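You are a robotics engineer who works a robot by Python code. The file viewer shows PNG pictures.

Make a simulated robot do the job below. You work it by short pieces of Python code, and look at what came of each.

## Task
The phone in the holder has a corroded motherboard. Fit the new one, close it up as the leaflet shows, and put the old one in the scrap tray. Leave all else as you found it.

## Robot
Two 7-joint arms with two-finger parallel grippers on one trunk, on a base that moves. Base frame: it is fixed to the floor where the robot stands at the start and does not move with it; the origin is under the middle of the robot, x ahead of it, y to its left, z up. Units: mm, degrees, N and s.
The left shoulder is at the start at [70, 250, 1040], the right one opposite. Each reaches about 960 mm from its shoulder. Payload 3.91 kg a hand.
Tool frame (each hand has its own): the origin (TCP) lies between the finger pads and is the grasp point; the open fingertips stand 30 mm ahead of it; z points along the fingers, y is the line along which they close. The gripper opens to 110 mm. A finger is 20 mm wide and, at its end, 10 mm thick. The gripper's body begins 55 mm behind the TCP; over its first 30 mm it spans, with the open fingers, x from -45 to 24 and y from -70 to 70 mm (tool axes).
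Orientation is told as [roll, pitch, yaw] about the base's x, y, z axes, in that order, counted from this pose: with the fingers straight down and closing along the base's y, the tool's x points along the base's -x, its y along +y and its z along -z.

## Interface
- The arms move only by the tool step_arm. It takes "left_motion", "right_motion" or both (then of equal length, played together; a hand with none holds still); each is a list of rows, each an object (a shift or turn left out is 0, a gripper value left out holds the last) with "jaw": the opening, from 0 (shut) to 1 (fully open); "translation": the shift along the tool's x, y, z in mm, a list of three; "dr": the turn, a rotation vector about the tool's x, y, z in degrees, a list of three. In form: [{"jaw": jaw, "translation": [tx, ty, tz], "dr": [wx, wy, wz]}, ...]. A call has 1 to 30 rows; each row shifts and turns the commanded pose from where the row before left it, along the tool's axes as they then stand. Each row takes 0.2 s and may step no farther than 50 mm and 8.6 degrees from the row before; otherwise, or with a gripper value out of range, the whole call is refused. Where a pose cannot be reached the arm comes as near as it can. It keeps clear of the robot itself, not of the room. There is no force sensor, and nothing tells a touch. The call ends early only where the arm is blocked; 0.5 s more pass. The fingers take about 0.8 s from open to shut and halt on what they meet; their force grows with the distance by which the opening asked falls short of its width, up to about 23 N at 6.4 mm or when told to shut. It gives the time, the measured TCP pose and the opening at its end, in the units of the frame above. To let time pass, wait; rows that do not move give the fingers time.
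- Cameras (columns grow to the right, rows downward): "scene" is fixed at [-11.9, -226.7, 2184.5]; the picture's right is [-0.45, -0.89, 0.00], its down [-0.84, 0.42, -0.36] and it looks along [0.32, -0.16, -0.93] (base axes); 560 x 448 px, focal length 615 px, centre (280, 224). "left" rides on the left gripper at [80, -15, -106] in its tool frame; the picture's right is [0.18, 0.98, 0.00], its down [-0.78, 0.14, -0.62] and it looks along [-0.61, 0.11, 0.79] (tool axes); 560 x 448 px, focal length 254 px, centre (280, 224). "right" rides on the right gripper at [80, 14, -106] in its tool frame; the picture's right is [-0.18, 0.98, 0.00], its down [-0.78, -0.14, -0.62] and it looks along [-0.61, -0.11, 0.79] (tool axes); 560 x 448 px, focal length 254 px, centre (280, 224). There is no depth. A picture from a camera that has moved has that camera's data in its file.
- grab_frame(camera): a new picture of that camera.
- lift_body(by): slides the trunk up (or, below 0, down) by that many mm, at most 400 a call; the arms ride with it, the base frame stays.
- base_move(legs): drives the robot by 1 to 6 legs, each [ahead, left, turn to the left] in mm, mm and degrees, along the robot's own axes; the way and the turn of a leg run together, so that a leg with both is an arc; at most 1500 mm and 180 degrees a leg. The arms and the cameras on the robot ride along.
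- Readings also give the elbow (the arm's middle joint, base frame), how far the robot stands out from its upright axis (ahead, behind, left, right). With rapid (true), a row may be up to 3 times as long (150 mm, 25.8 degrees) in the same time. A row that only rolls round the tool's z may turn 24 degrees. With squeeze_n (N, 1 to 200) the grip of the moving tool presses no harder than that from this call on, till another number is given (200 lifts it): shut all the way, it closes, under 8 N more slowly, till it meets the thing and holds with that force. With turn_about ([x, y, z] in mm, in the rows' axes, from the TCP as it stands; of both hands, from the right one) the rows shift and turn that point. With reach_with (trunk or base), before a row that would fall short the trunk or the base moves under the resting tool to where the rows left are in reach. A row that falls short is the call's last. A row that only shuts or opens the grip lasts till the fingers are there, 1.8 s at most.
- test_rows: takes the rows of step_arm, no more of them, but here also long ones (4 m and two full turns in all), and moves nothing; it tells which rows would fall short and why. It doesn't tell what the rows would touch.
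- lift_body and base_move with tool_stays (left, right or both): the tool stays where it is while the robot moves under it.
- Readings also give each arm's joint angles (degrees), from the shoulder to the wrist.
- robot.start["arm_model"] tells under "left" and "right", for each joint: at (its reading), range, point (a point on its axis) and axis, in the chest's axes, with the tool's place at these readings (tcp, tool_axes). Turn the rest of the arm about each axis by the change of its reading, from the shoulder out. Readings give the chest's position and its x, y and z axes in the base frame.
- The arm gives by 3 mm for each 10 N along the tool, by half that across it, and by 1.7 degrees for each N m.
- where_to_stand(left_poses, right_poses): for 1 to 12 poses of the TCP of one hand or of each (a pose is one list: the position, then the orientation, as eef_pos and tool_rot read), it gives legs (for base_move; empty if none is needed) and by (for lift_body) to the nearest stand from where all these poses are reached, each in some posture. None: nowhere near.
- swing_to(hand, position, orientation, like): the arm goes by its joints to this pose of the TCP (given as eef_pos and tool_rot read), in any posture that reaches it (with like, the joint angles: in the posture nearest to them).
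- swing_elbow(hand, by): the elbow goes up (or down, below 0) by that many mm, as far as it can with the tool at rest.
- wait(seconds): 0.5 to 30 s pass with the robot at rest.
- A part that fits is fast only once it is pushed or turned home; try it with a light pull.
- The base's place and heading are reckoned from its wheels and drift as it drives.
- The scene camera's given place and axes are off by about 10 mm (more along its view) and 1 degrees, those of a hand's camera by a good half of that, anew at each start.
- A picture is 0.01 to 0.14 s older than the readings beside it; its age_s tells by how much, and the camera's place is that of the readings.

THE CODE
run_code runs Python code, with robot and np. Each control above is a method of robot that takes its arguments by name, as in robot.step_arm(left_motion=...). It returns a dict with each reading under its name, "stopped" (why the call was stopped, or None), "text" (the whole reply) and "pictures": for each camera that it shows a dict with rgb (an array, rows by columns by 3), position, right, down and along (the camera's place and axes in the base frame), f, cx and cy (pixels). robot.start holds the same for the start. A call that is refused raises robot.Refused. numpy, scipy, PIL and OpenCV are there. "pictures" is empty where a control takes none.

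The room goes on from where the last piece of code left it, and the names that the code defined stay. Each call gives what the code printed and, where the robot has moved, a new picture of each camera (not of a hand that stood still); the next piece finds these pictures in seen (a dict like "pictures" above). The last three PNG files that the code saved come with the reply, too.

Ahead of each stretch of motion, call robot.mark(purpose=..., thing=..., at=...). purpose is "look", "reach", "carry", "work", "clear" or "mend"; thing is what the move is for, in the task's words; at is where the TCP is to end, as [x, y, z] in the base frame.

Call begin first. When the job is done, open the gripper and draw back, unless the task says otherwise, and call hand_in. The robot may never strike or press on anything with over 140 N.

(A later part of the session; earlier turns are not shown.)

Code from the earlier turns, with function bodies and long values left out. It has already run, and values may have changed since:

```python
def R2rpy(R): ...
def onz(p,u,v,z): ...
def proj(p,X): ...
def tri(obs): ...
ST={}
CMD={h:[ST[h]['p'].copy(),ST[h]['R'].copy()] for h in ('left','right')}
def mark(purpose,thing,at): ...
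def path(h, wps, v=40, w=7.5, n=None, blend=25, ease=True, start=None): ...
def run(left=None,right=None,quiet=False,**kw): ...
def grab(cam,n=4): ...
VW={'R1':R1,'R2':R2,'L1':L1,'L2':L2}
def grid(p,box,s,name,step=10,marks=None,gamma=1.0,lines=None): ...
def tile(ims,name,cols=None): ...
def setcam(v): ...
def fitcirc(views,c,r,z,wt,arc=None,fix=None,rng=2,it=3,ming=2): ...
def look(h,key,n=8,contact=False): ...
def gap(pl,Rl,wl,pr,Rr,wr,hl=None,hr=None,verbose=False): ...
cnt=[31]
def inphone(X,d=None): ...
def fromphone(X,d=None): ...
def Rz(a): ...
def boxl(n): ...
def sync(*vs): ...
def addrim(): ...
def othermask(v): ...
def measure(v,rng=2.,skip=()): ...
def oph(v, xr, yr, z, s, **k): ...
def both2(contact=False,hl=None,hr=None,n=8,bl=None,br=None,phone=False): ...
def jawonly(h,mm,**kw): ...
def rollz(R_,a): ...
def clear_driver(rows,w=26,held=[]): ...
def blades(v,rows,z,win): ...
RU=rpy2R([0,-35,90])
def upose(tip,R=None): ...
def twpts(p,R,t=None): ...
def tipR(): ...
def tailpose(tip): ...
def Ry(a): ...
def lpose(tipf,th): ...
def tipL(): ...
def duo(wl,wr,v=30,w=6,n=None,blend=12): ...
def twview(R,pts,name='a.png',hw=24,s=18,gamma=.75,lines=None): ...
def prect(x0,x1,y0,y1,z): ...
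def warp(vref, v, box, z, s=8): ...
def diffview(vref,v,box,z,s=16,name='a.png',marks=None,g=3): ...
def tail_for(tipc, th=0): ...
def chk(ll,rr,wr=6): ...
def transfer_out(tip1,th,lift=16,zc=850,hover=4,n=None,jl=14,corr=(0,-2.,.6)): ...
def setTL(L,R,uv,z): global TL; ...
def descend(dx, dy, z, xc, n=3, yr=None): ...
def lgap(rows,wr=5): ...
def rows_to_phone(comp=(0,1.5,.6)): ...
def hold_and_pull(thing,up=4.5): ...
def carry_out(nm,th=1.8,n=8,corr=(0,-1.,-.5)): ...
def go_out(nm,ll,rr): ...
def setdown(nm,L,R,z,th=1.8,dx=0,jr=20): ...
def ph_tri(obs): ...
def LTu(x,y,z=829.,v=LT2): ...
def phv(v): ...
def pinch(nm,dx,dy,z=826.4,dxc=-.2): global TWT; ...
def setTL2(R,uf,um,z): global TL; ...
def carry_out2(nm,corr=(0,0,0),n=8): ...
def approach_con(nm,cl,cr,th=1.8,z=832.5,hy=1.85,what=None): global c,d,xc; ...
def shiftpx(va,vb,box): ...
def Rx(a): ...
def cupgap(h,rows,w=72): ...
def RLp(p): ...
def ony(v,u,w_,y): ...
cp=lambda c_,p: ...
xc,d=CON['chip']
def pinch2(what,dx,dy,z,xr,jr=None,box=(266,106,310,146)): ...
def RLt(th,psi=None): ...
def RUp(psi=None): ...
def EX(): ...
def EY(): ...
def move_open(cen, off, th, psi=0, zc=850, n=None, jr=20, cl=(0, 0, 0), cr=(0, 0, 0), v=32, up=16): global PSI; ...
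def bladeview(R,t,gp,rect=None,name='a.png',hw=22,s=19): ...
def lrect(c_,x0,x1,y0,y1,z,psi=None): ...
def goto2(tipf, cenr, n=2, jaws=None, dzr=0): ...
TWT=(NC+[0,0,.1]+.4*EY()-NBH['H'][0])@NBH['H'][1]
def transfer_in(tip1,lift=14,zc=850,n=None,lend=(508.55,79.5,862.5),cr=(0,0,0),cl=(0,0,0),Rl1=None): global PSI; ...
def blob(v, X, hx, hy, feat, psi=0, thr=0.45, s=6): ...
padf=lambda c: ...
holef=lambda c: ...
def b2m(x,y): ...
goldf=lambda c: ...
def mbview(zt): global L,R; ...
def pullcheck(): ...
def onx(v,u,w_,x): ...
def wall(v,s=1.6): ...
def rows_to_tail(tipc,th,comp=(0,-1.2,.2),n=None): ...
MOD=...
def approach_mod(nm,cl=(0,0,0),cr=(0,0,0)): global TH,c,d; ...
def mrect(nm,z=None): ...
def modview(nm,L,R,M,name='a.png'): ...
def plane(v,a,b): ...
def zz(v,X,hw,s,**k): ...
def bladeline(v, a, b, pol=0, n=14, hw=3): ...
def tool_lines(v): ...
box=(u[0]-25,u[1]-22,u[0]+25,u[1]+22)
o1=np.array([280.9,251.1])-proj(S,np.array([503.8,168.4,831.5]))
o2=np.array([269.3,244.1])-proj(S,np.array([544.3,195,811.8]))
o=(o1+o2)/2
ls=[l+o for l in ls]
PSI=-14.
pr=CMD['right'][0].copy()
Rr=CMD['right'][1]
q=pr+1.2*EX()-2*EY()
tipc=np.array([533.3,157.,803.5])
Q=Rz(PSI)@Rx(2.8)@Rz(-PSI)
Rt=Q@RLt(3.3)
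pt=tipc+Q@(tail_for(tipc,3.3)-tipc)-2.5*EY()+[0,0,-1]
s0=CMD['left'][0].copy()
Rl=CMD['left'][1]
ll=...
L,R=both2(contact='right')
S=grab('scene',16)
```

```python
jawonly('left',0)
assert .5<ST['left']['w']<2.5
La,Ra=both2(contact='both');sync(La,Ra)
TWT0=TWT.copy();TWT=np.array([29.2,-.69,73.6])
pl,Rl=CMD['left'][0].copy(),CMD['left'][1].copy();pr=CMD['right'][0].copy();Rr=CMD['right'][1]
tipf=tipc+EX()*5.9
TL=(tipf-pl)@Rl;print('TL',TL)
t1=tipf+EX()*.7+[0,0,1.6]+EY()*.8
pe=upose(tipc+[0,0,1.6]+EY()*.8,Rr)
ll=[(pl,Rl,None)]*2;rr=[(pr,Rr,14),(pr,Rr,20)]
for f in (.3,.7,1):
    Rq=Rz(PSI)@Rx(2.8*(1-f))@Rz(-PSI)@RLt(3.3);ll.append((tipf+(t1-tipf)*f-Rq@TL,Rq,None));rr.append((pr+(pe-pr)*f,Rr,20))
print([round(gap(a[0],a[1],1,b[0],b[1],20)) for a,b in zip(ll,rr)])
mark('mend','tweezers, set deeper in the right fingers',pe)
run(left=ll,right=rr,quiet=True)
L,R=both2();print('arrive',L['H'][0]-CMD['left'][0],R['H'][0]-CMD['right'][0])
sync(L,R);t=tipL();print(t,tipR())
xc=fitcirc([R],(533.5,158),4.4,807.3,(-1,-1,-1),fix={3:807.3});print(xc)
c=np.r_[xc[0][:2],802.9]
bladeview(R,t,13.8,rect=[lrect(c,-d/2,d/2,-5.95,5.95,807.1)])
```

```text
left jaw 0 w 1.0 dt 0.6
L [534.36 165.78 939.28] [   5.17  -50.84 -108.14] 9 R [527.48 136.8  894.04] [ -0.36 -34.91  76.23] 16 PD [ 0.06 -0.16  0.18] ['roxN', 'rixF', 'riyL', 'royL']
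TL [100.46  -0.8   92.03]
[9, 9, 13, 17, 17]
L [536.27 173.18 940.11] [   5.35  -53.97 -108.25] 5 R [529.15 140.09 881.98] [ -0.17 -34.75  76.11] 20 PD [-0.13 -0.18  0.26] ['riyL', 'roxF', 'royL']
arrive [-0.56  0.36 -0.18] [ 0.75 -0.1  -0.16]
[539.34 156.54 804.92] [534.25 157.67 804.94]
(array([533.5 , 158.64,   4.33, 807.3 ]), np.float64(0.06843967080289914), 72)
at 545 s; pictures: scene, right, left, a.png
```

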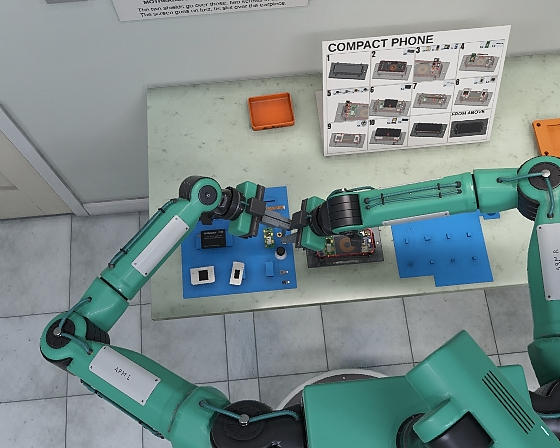

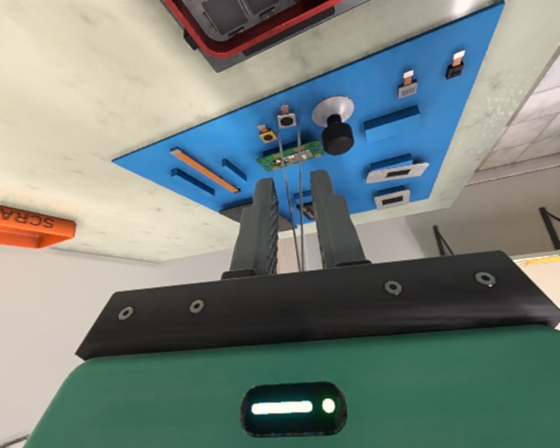

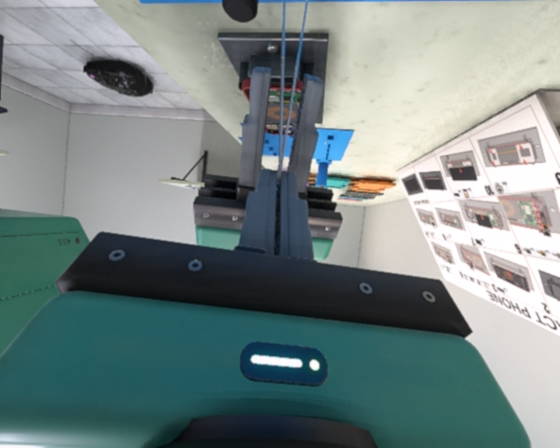

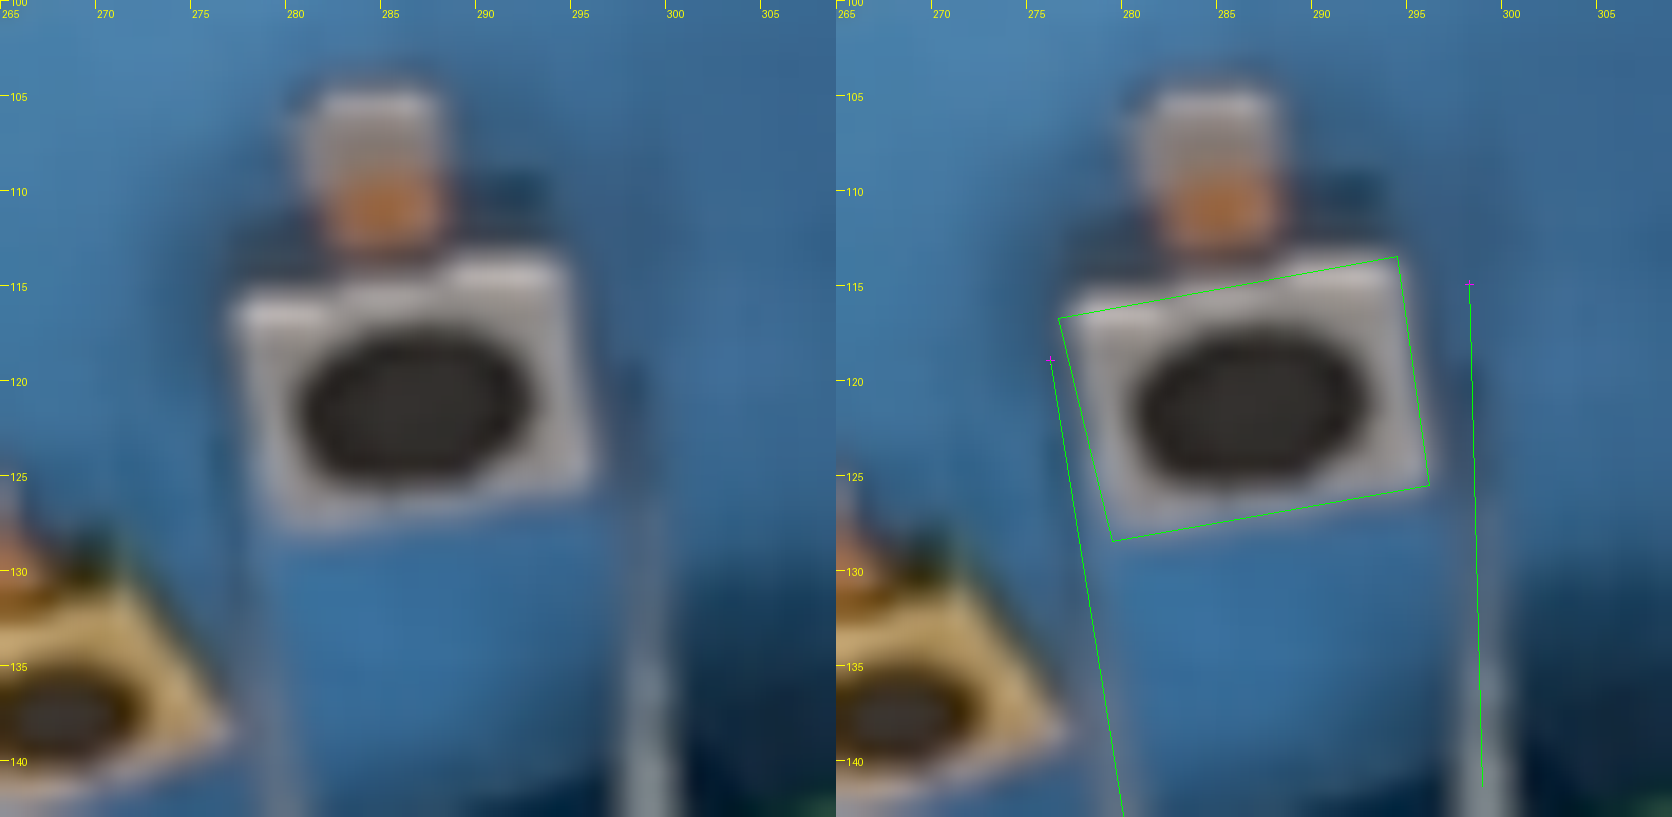

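```python
print(cnt[0],[ (i,np.round(VW['L%d'%i]['H'][0],1),VW['L%d'%i]['w']) for i in range(265,cnt[0]+1)])
def movecam(v,Ha,Hb):
    # camera v as it would stand had it ridden with a thing moved from pose Ha to pose Hb
    Q=Hb[1]@Ha[1].T;w_=dict(v);w_['position']=Hb[0]+Q@(v['position']-Ha[0])
    for a in ('right','down','along'): w_[a]=Q@v[a]
    return w_
tile([grid(VW['L266'],(266,106,302,136),22,None,step=2,gamma=.5),grid(VW['L267'],(268,106,304,136),22,None,step=2,gamma=.5)],'a.png')
for k,uv in (('L266',(295.6,118.3)),('L267',(298.3,117.5))):
    print([onz(VW[k],*uv,z) for z in (804.6,806,807.5)])
print([onz(R,298,118.7,z) for z in (804,805,806,807)])
```

```text
271 [(265, array([509.5,  78.9, 864.3]), 72.3), (266, array([530.7, 106.8, 867.4]), 24.1), (267, array([529. , 106.4, 868.1]), 9.0), (268, array([538.2, 178. , 863.6]), 8.3), (269, array([534.4, 166.1, 938.7]), 14.4), (270, array([534.4, 165.8, 939.3]), 1.0), (271, array([536.3, 173.2, 940.1]), 1.0)]
[array([535.77,  99.86, 804.6 ]), array([535.53, 101.91, 806.  ]), array([535.27, 104.11, 807.5 ])]
[array([535.99,  99.59, 804.6 ]), array([535.72, 101.63, 806.  ]), array([535.43, 103.82, 807.5 ])]
[array([526.88, 163.63, 804.  ]), array([526.58, 162.45, 805.  ]), array([526.29, 161.26, 806.  ]), array([526.  , 160.08, 807.  ])]
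at 545 s; pictures: a.png
```

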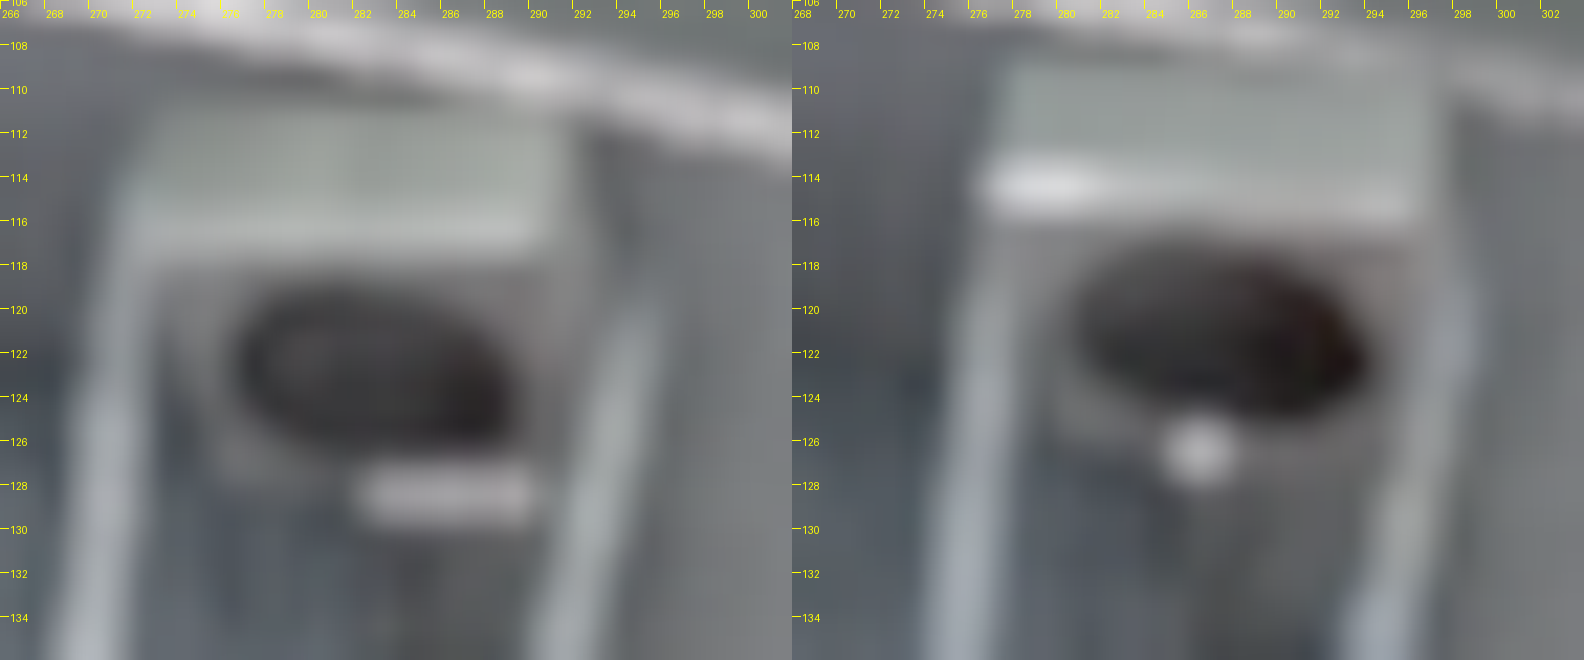

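```python
v=movecam(VW['L267'],VW['L267']['H'],VW['L268']['H']);v=movecam(v,VW['L270']['H'],VW['L271']['H'])
X,res=tri([(v,298.3,117.5),(R,276.3,122.3)]);print(X,res,'rel module',(X-c)@Rz(PSI),'model',(tipL()-c)@Rz(PSI))
grid(R,(270,110,304,134),40,'a.png',step=2,gamma=1.0)
```

```text
[539.93 157.17 806.19] [0.51, 0.51] rel module [6.6  0.13 3.29] model [ 6.17 -0.62  2.02]
at 545 s; pictures: a.png
```

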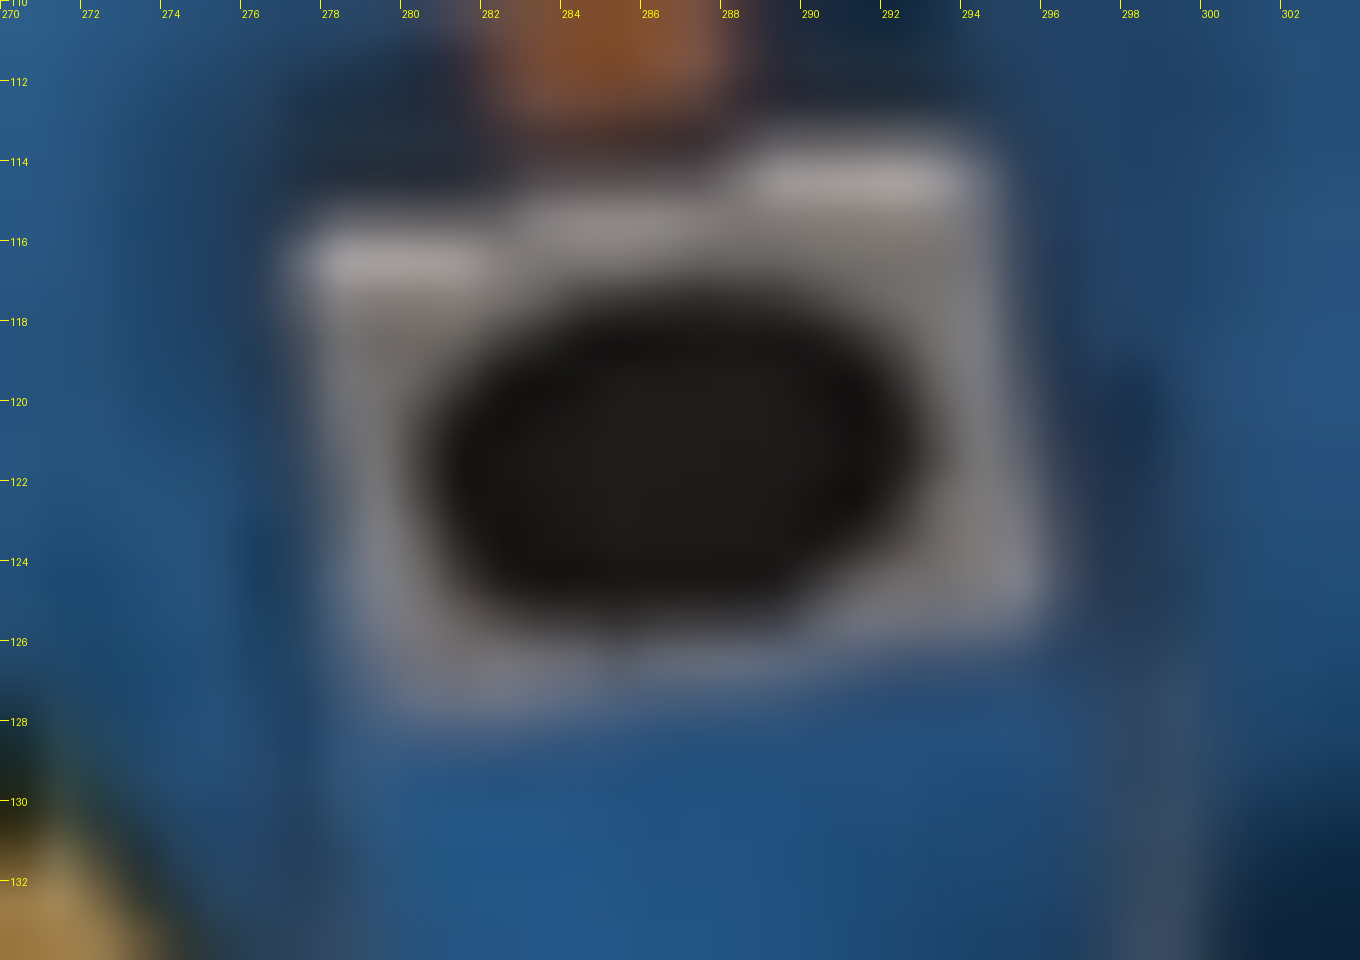

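```python
TL=(X-.55*EX()-CMD['left'][0])@CMD['left'][1];print(TL)
t=tipL();t1=t+[0,0,-1.4]-.3*EY()
ll,rr=goto2(t1,np.r_[c[:2],t1[2]],n=2,dzr=.3)
mark('work','pinch silver camera module',rr[-1][0])
run(left=ll,right=rr,quiet=True)
jawonly('right',0)
L,R=both2(contact='both');tb=L['H'][0]+L['H'][1]@TL;tr=R['H'][0]+R['H'][1]@TWT;print(tb,tr)
xc=fitcirc([R],(533.5,158.6),4.4,807.3,(-1,-1,-1),fix={3:807.3});print(xc)
HELD=R;MTOOL=(np.r_[xc[0][:2],802.9]-R['H'][0])@R['H'][1];print(MTOOL)
tile([grid(R,(266,102,310,146),20,None,step=5,gamma=.8),grid(R,(245,85,335,285),4.4,None,step=10,gamma=.75)],'a.png')
```

```text
[99.87 -0.85 90.67]
right jaw 0 w 6.2 dt 0.6
L [536.35 172.77 938.78] [   5.2   -53.92 -108.18] 6 R [528.55 141.   881.89] [ -0.17 -34.68  76.07] 16 PD [-0.17 -0.15  0.27] ['roxN', 'riyL', 'roxF', 'royL']
[538.92 156.96 804.84] [533.73 158.12 804.75]
(array([532.36, 159.61,   4.39, 807.3 ]), np.float64(0.08233150163826419), 72)
[29.34  1.01 75.75]
at 547 s; pictures: scene, right, a.png
```

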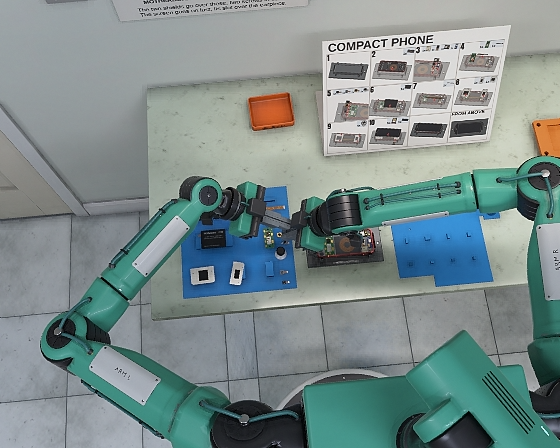

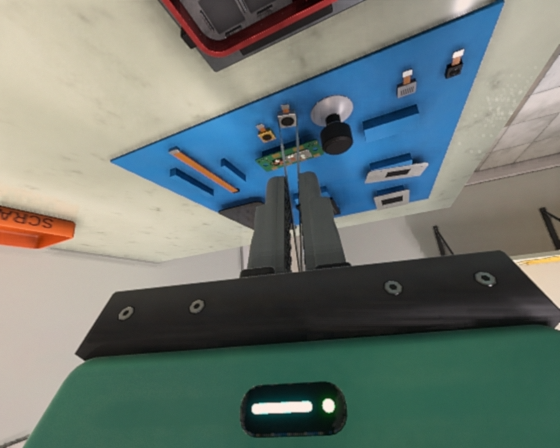

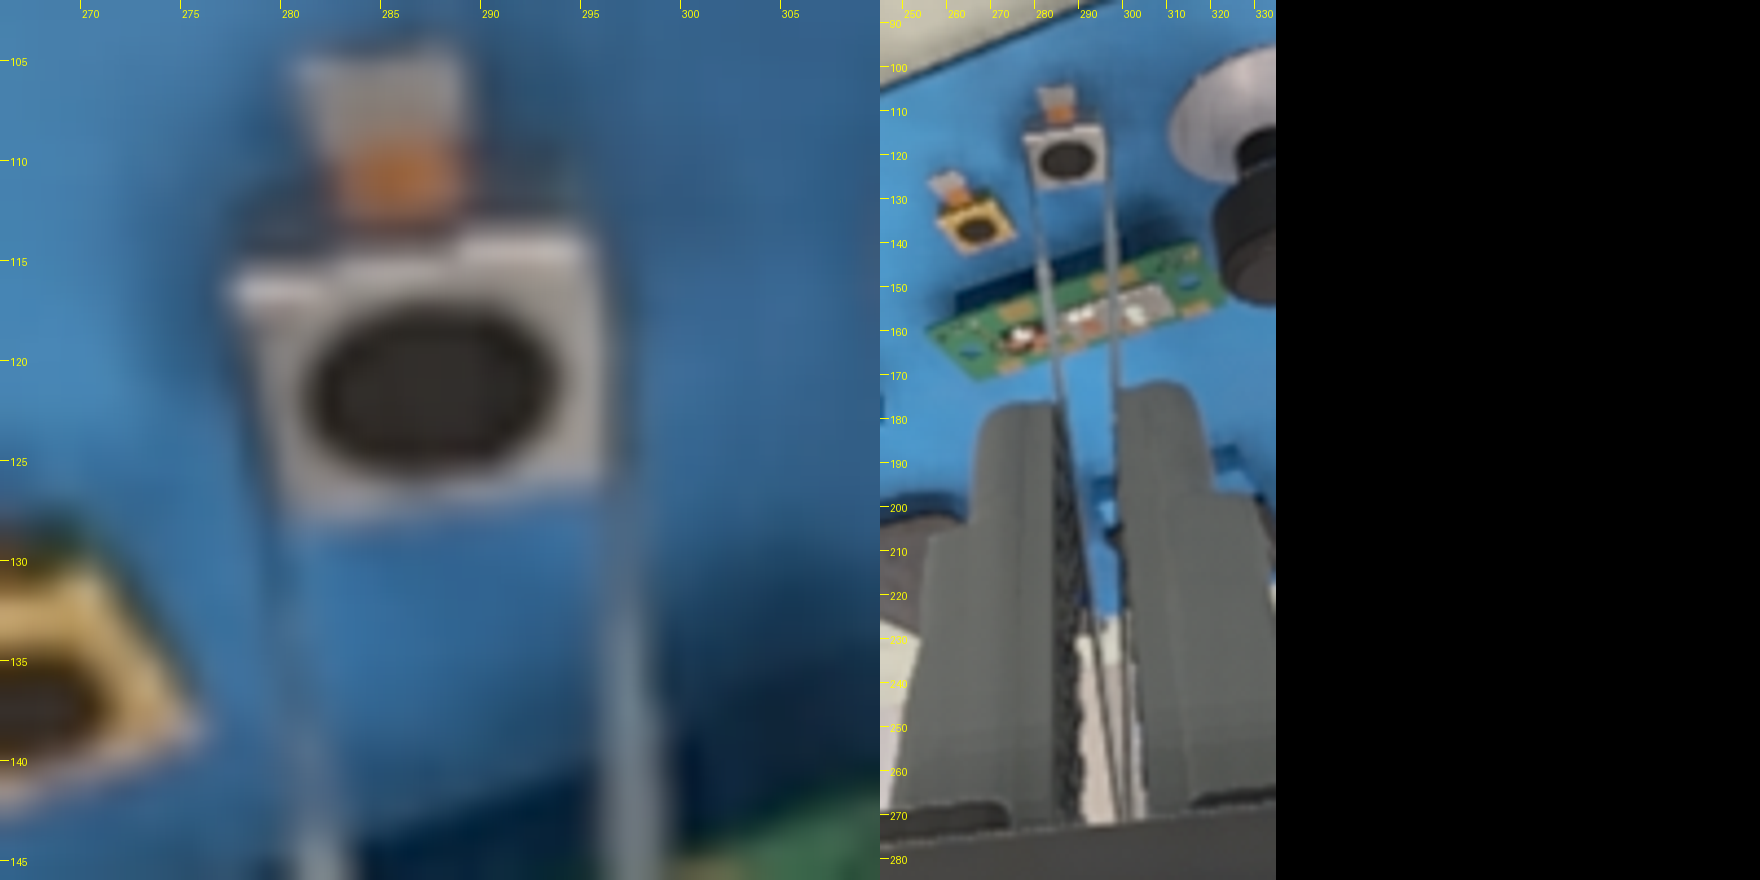

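```python
sync(L,R)
seat=fromphone([526.0,75.3,825.8])
tgt=seat+[0,0,8.2]-RU@MTOOL+RU@TWT
ll,rr=transfer_in(tgt,lift=14,zc=850,n=9,cr=(0,0,0),cl=(0.5,0,1.0))
print(len(ll),[round(gap(a[0],a[1],a[2] or 72,b[0],b[1],7)) for a,b in zip(ll,rr)]);print([np.round(b[0]+b[1]@TWT) for b in rr])
print(max(np.linalg.norm(a[0]-b[0]) for a,b in zip(ll,ll[1:])))
mark('carry','silver camera module, to its nest in the phone',rr[-1][0])
run(left=ll[:3],right=rr[:3],quiet=True)
R=look('right','Rx',8);print(ST['left']['w'],ST['right']['w'],shiftpx(HELD,R,(279,112,297,129)))
tile([grid(v,(266,102,310,146),18,None,step=5,gamma=.8) for v in (HELD,R)],'a.png')
```

```text
11 [16, 16, 16, 16, 23, 22, 16, 15, 11, 13, 15]
[array([534., 159., 805.]), array([534., 159., 805.]), array([534., 158., 814.]), array([533., 153., 832.]), array([533., 145., 846.]), array([532., 133., 850.]), array([531., 119., 850.]), array([530., 106., 850.]), array([529.,  92., 850.]), array([528.,  80., 843.]), array([527.,  74., 836.])]
36.381171133317736
30.1 6.2 (array([-0.09, -0.36], dtype=float32), 0.961)
at 549 s; pictures: scene, right, left, a.png
```

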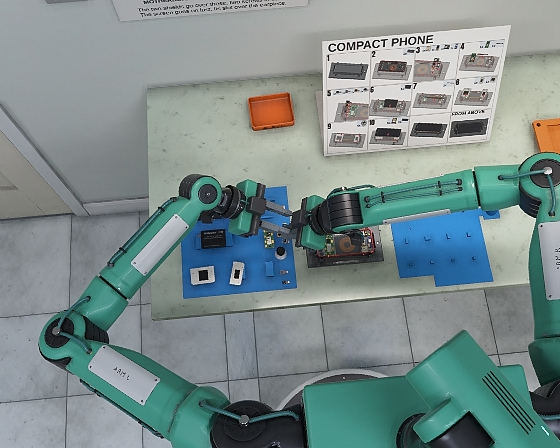

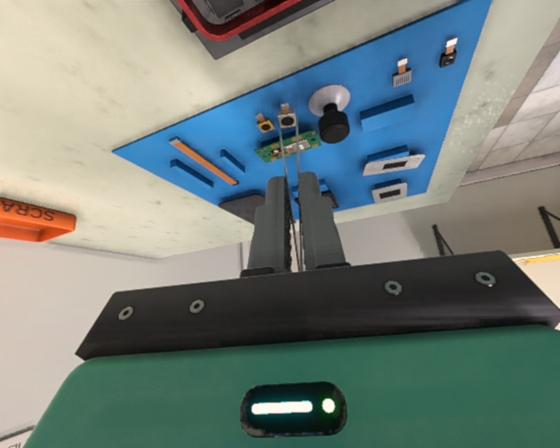

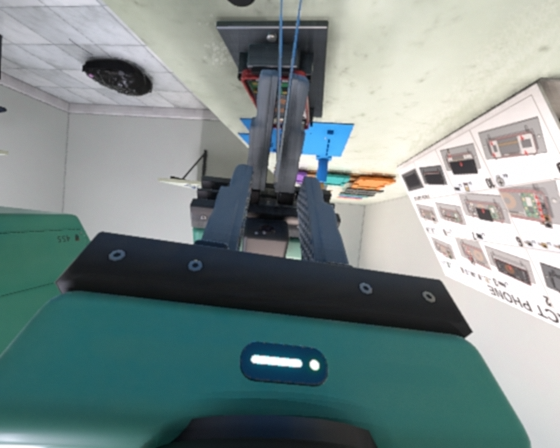

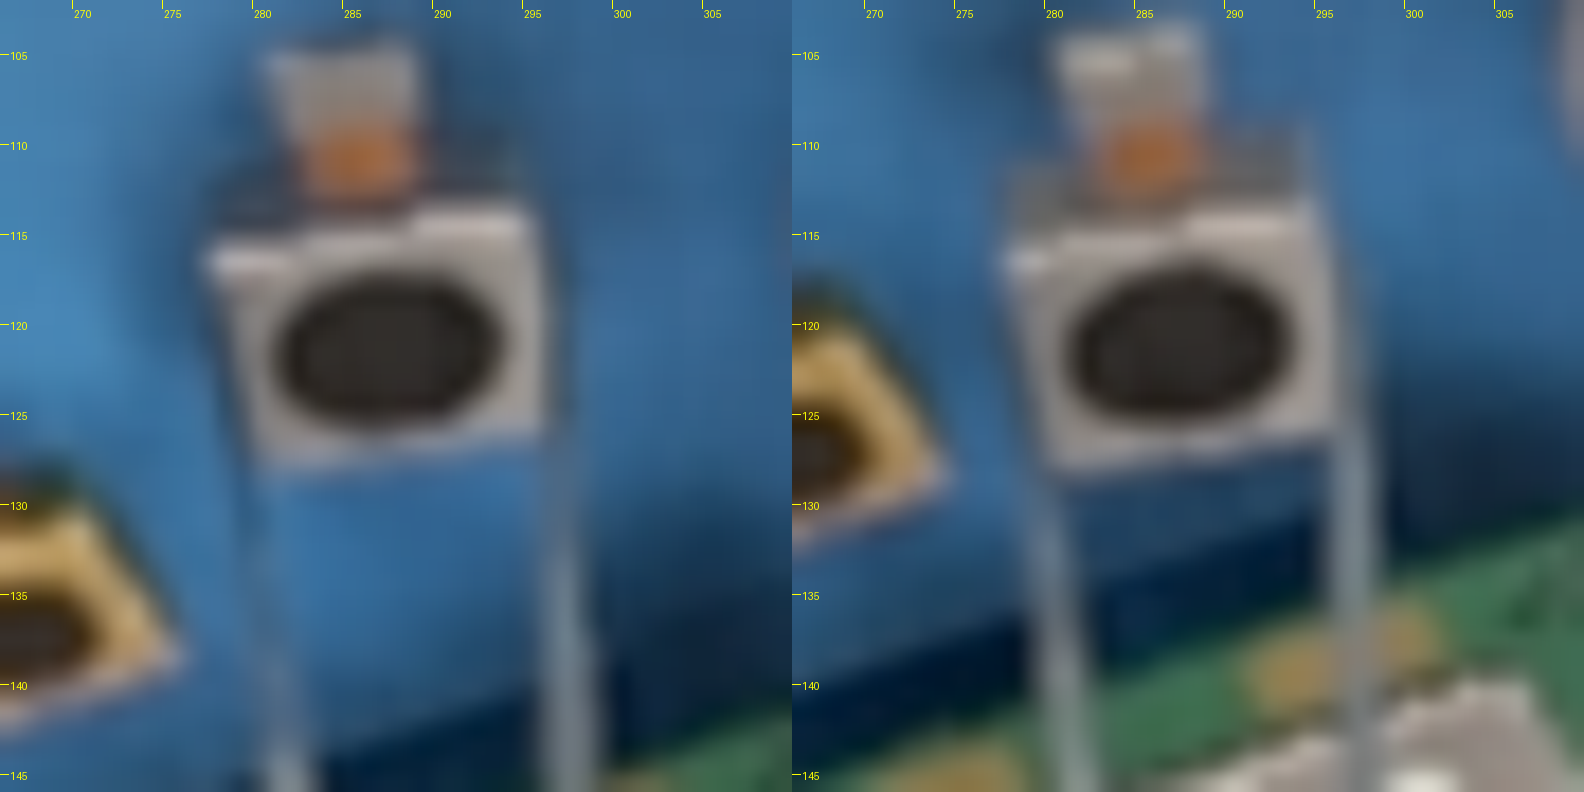

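```python
l2=[(p+[0,dy,0],R_,j) for (p,R_,j),dy in zip(ll[3:],(2,8,12,14,14,12,8,5))]
print([round(gap(a[0],a[1],a[2] or 72,b[0],b[1],7)) for a,b in zip(l2,rr[3:])],max(np.linalg.norm(a[0]-b[0]) for a,b in zip(l2,l2[1:])))
run(left=l2,right=rr[3:],quiet=True)
L,R=both2();print('w',ST['right']['w'],'arrive',L['H'][0]-CMD['left'][0],R['H'][0]-CMD['right'][0],shiftpx(HELD,R,(279,112,297,129)))
M=R['H'][0]+R['H'][1]@MTOOL;print('module',M,'rel seat',M-fromphone([526.0,75.3,825.8]))
modview('silver',L,R,M)
```

```text
[17, 27, 31, 26, 20, 16, 17, 17] 39.421701492439034
L [509.17  84.51 863.22] [  0.25 -53.96 -90.3 ] 6 R [525.87  55.31 913.53] [ -0.12 -34.96  90.22] 12 PD [ 0.01 -0.01  0.15] ['roxN', 'roxN', 'roxF', 'royL']
w 6.2 arrive [ 0.12  0.01 -0.28] [-0.7  -0.51  0.65] (array([-0.02, -0.89], dtype=float32), 0.813)
module [524.95  74.67 834.63] rel seat [-0.91 -0.67  8.83]
at 551 s; pictures: scene, right, left, a.png
```

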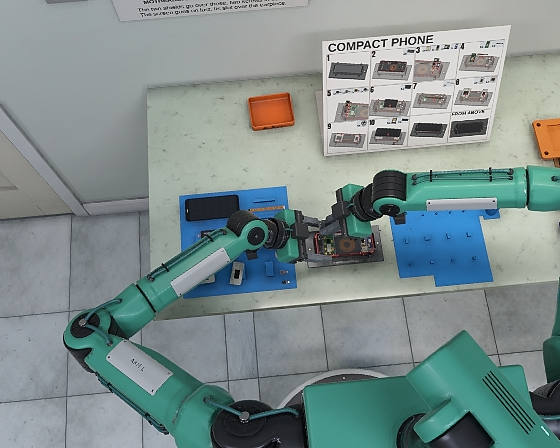

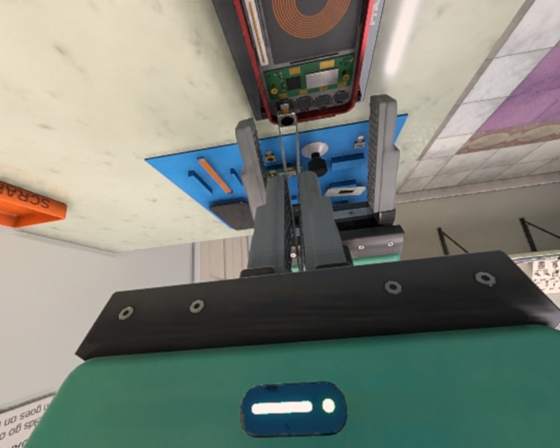

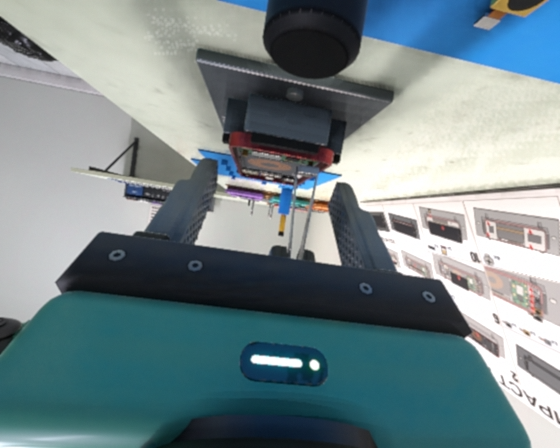

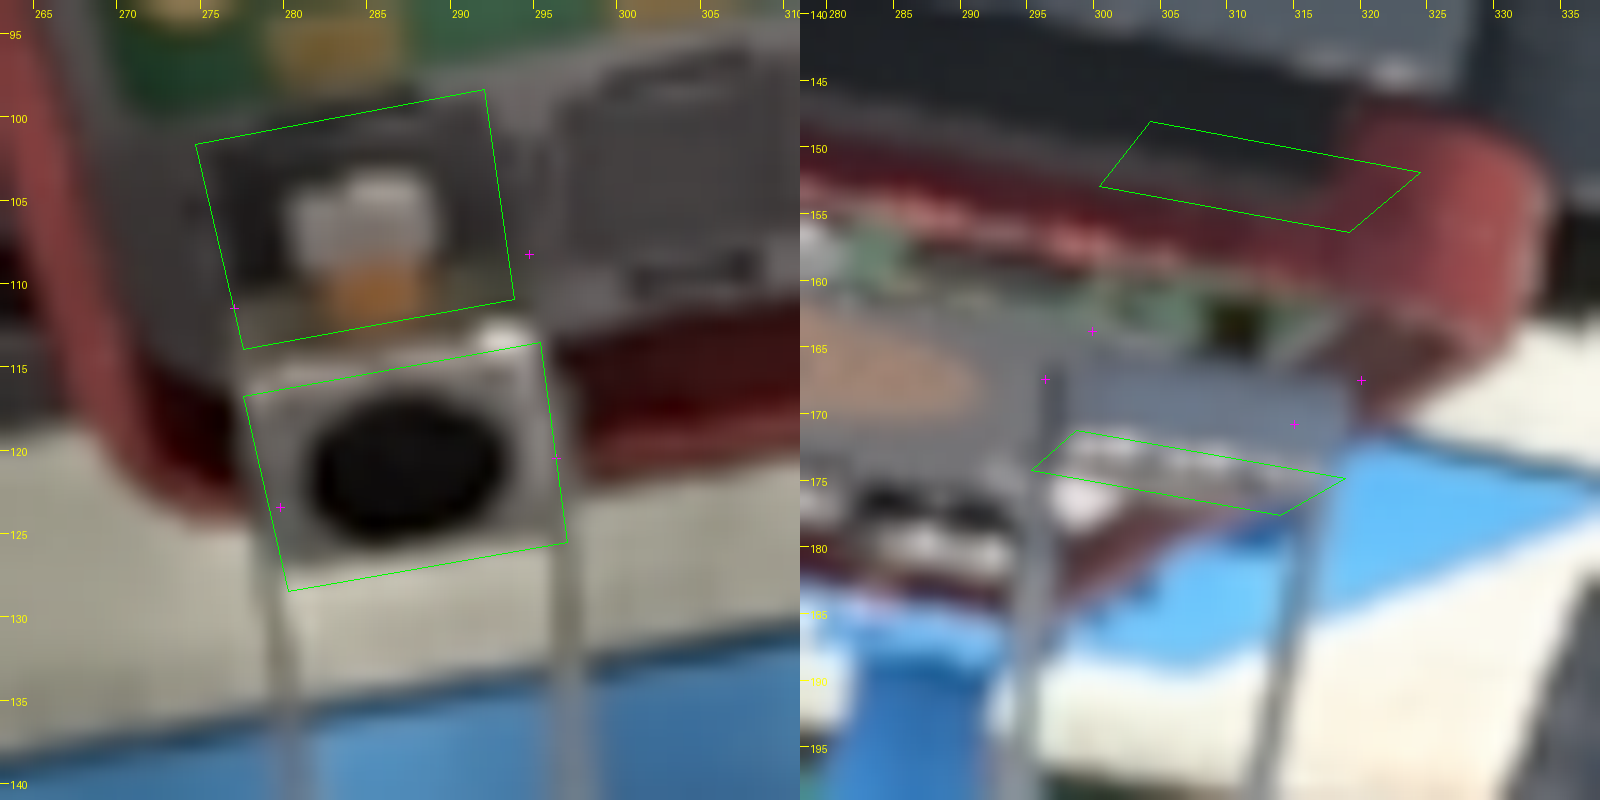

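```python
L=look('left',"L%d"%cnt[0]+'b',24);L['H']=VW['L%d'%cnt[0]]['H'];setcam(L)
ls=[proj(L,np.array([M+[-6.4,0,z],M+[-5.4,0,z]])) for z in (0,1,2,3,4)]+[proj(L,np.array([M+[6.4,0,z],M+[7.4,0,z]])) for z in (0,1,2,3,4)]
tile([grid(L,(290,157,326,187),24,None,step=2,gamma=.9),grid(L,(290,157,326,187),24,None,step=2,gamma=.9,lines=ls+[proj(L,lrect(M,-5.85,5.85,-5.95,5.95,M[2]+z,0)) for z in (0,4.2)])],'a.png')
print(fitcirc([R],M[:2],4.4,M[2]+4.4,(-1,-1,-1),fix={3:M[2]+4.4}),M)
```

```text
(array([525.11,  74.67,   4.58, 839.03]), np.float64(0.3337830102906052), 68) [524.95  74.67 834.63]
at 551 s; pictures: a.png
```

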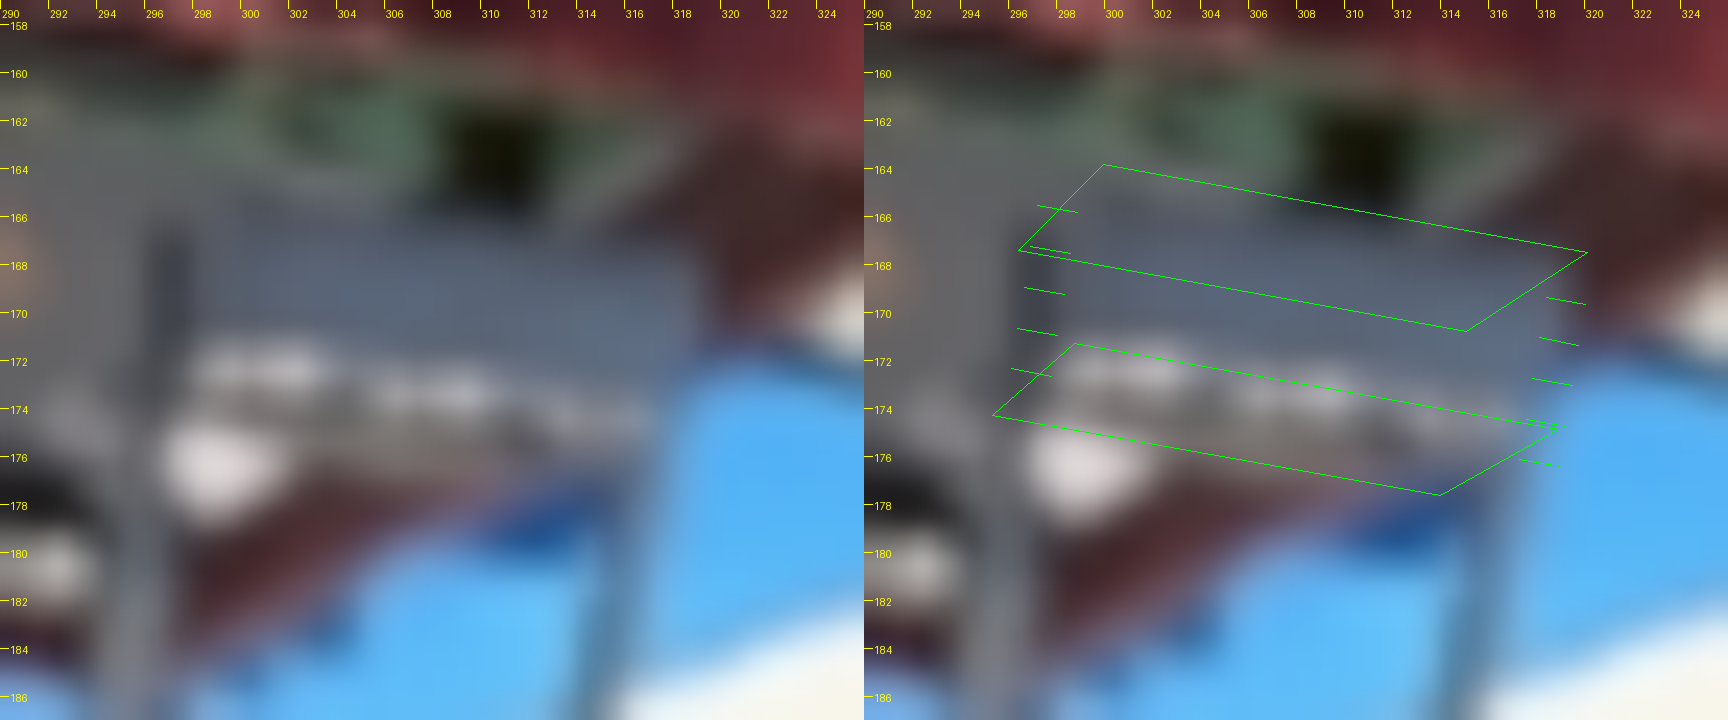

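```python
cand=[]
for k,v in VW.items():
    if v.get('cam')=='right' and 'PD' in v and abs(R2rpy(v['H'][1])[2]-90)<3 and abs(R2rpy(v['H'][1])[1]+35)<3:
        t=v['H'][0]+v['H'][1]@TWT0
        if 480<t[0]<535 and 58<t[1]<70 and t[2]<840: cand.append(k);print(k,t,round(v['w'],1),v['PD'])
ims=[oph(VW[k],(480,537),(60,86),826.0,16,step=5,gamma=.7,lines=[mrect(n) for n in MOD]) for k in ('R265','R266','R267')]
tile(ims,'a.png')
```

```text
R192 [489.04  66.1  835.81] 19.7 [0.16 0.1  0.24]
R193 [489.81  65.05 833.81] 8.1 [0.13 0.1  0.24]
R194 [489.26  66.03 827.98] 8.0 [0.09 0.09 0.19]
R195 [488.84  65.9  827.89] 3.1 [0.35 0.1  0.15]
R196 [489.04  65.66 828.2 ] 3.1 [0.08 0.06 0.21]
R197 [489.22  66.44 831.57] 3.1 [0.06 0.02 0.21]
R201 [500.02  64.7  833.23] 20.1 [-0.   -0.05  0.26]
R202 [500.34  65.41 827.72] 9.9 [ 0.03 -0.04  0.23]
R203 [500.84  65.96 827.42] 3.1 [-0.   -0.    0.24]
R204 [500.58  66.   827.79] 3.1 [ 0.13 -0.02  0.24]
R205 [500.55  65.52 832.86] 3.1 [0.08 0.02 0.19]
R209 [513.56  65.97 832.18] 20.2 [-0.06  0.01  0.23]
R210 [512.83  65.04 827.51] 10.1 [-0.03 -0.01  0.26]
R211 [513.1   65.06 826.96] 3.4 [-0.02 -0.    0.23]
R212 [512.81  65.19 827.01] 3.4 [-0.01  0.01  0.25]
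R213 [512.92  65.64 831.15] 3.4 [ 0.02 -0.01  0.25]
R217 [525.86  65.17 831.18] 19.7 [-0.15 -0.01  0.19]
R218 [526.83  65.84 826.46] 10.1 [-0.15 -0.01  0.21]
R219 [527.06  64.92 826.36] 3.1 [0.27 0.03 0.13]
R220 [526.8   65.13 826.5 ] 3.1 [ 0.24 -0.    0.18]
R221 [526.1   65.14 833.42] 3.1 [0.33 0.   0.16]
at 551 s; pictures: a.png
```

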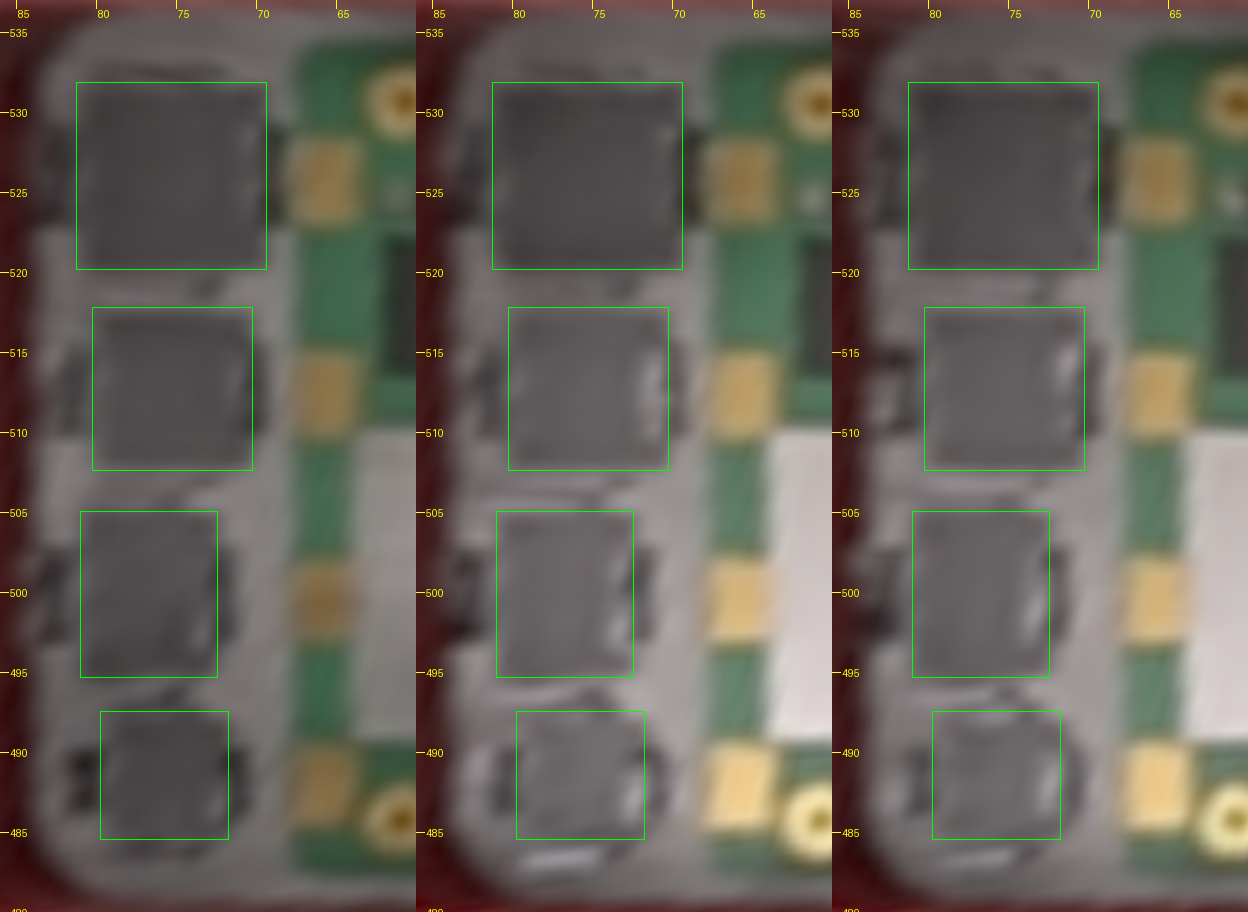

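```python
for k in ('R192','R201','R209','R217','R218'):
    v=phv(VW[k])
    print(k,'silver',fitcirc([v],(526,75.3),4.4,830.2,(-1,-1,-1),fix={3:830.2}))
    if k in('R192','R201','R209'): print('   gold',fitcirc([v],(512.7,75.3),3.6,830.,(-1,-1,0),fix={3:830.}))
tile([oph(VW[k],(480,537),(58,86),z,16,step=5,gamma=.7,lines=[mrect(n) for n in MOD]) for k,z in (('R192',829.1),('R201',829),('R209',829.8),('R217',830))],'a.png')
```

```text
R192 silver (array([526.01,  75.  ,   4.29, 830.2 ]), np.float64(0.07936885070005673), 72)
   gold (array([512.71,  75.05,   3.34, 830.  ]), np.float64(0.09874829751531777), 72)
R201 silver (array([525.9 ,  74.92,   4.22, 830.2 ]), np.float64(0.10294977359806712), 72)
   gold (array([512.68,  74.93,   3.25, 830.  ]), np.float64(0.08343247671076748), 72)
R209 silver (array([525.91,  74.87,   4.29, 830.2 ]), np.float64(0.10689791307528829), 72)
   gold (array([512.64,  74.94,   3.26, 830.  ]), np.float64(0.09167268523674732), 72)
R217 silver (array([525.72,  74.86,   4.16, 830.2 ]), np.float64(0.14405439525661734), 70)
R218 silver (array([525.93,  74.9 ,   4.29, 830.2 ]), np.float64(0.08106041657689467), 72)
at 551 s; pictures: a.png
```

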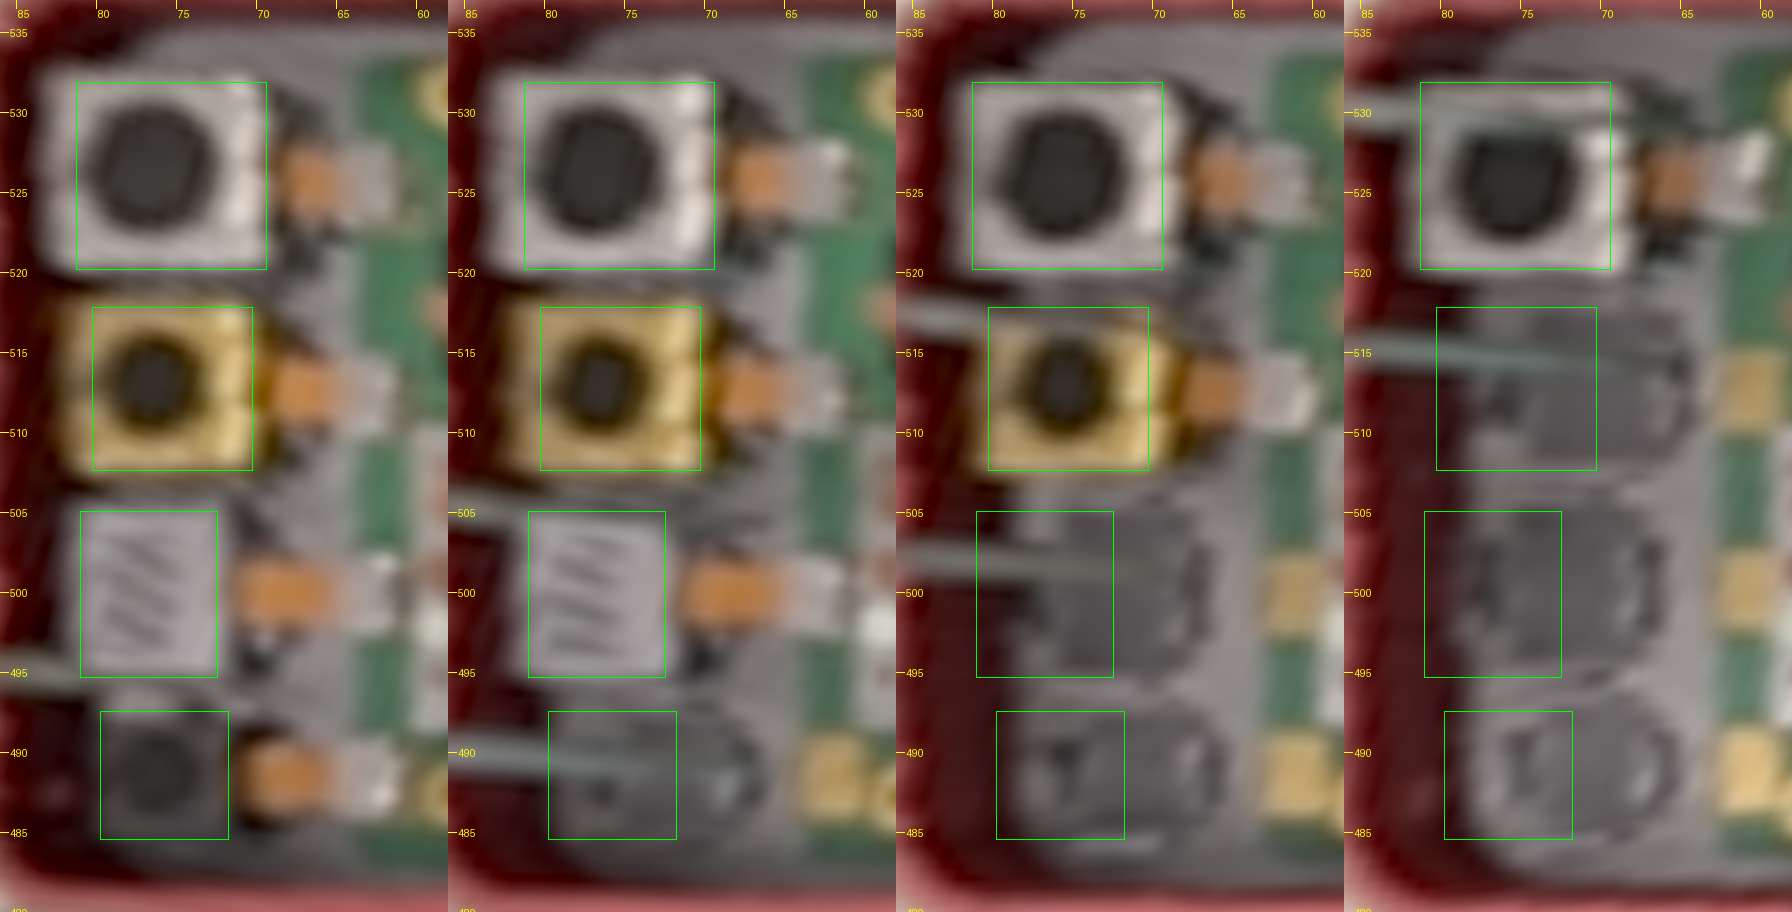

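```python
SEAT={'silver':np.array([525.93,75.2,825.7]),'gold':np.array([512.68,75.2,825.7]),'ear':np.array([499.85,76.6,825.7]),'black':np.array([488.55,75.7,825.7])}
def modpos(R): return R['H'][0]+R['H'][1]@MTOOL
def modmove(nm,R,dz,n=3,off=(0,0),purpose=None):
    M=modpos(R);e=fromphone(SEAT[nm]+[off[0],off[1],dz])-M;p0=CMD['right'][0].copy()
    rr=[(p0+e*np.array([min(1,(i+1)/max(n-1,1))]*2+[(i+1)/n]),CMD['right'][1],None) for i in range(n)]
    run(right=rr,quiet=True)
def modlook(nm,contact=False):
    L,R=both2(contact='right' if contact else False)
    M=modpos(R);print('w',ST['right']['w'],'lag',R['H'][0]-CMD['right'][0],'rel seat',inphone(M)-SEAT[nm],shiftpx(HELD,R,(281,114,295,127)))
    modview(nm,L,R,M);return L,R
sync(L,R)
modmove('silver',R,2.0)
L,R=modlook('silver')
```

```text
L [509.3   84.61 863.67] [  0.26 -53.94 -90.32] 6 R [526.61  55.42 907.09] [ -0.05 -34.92  90.16] 10 PD [-0.09 -0.04  0.13] ['roxN', 'roxN', 'roxF', 'royL']
w 6.2 lag [-0.11 -0.45  0.49] rel seat [-0.11 -0.46  2.48] (array([-0.46, -0.28], dtype=float32), 0.953)
at 552 s; pictures: scene, right, a.png
```

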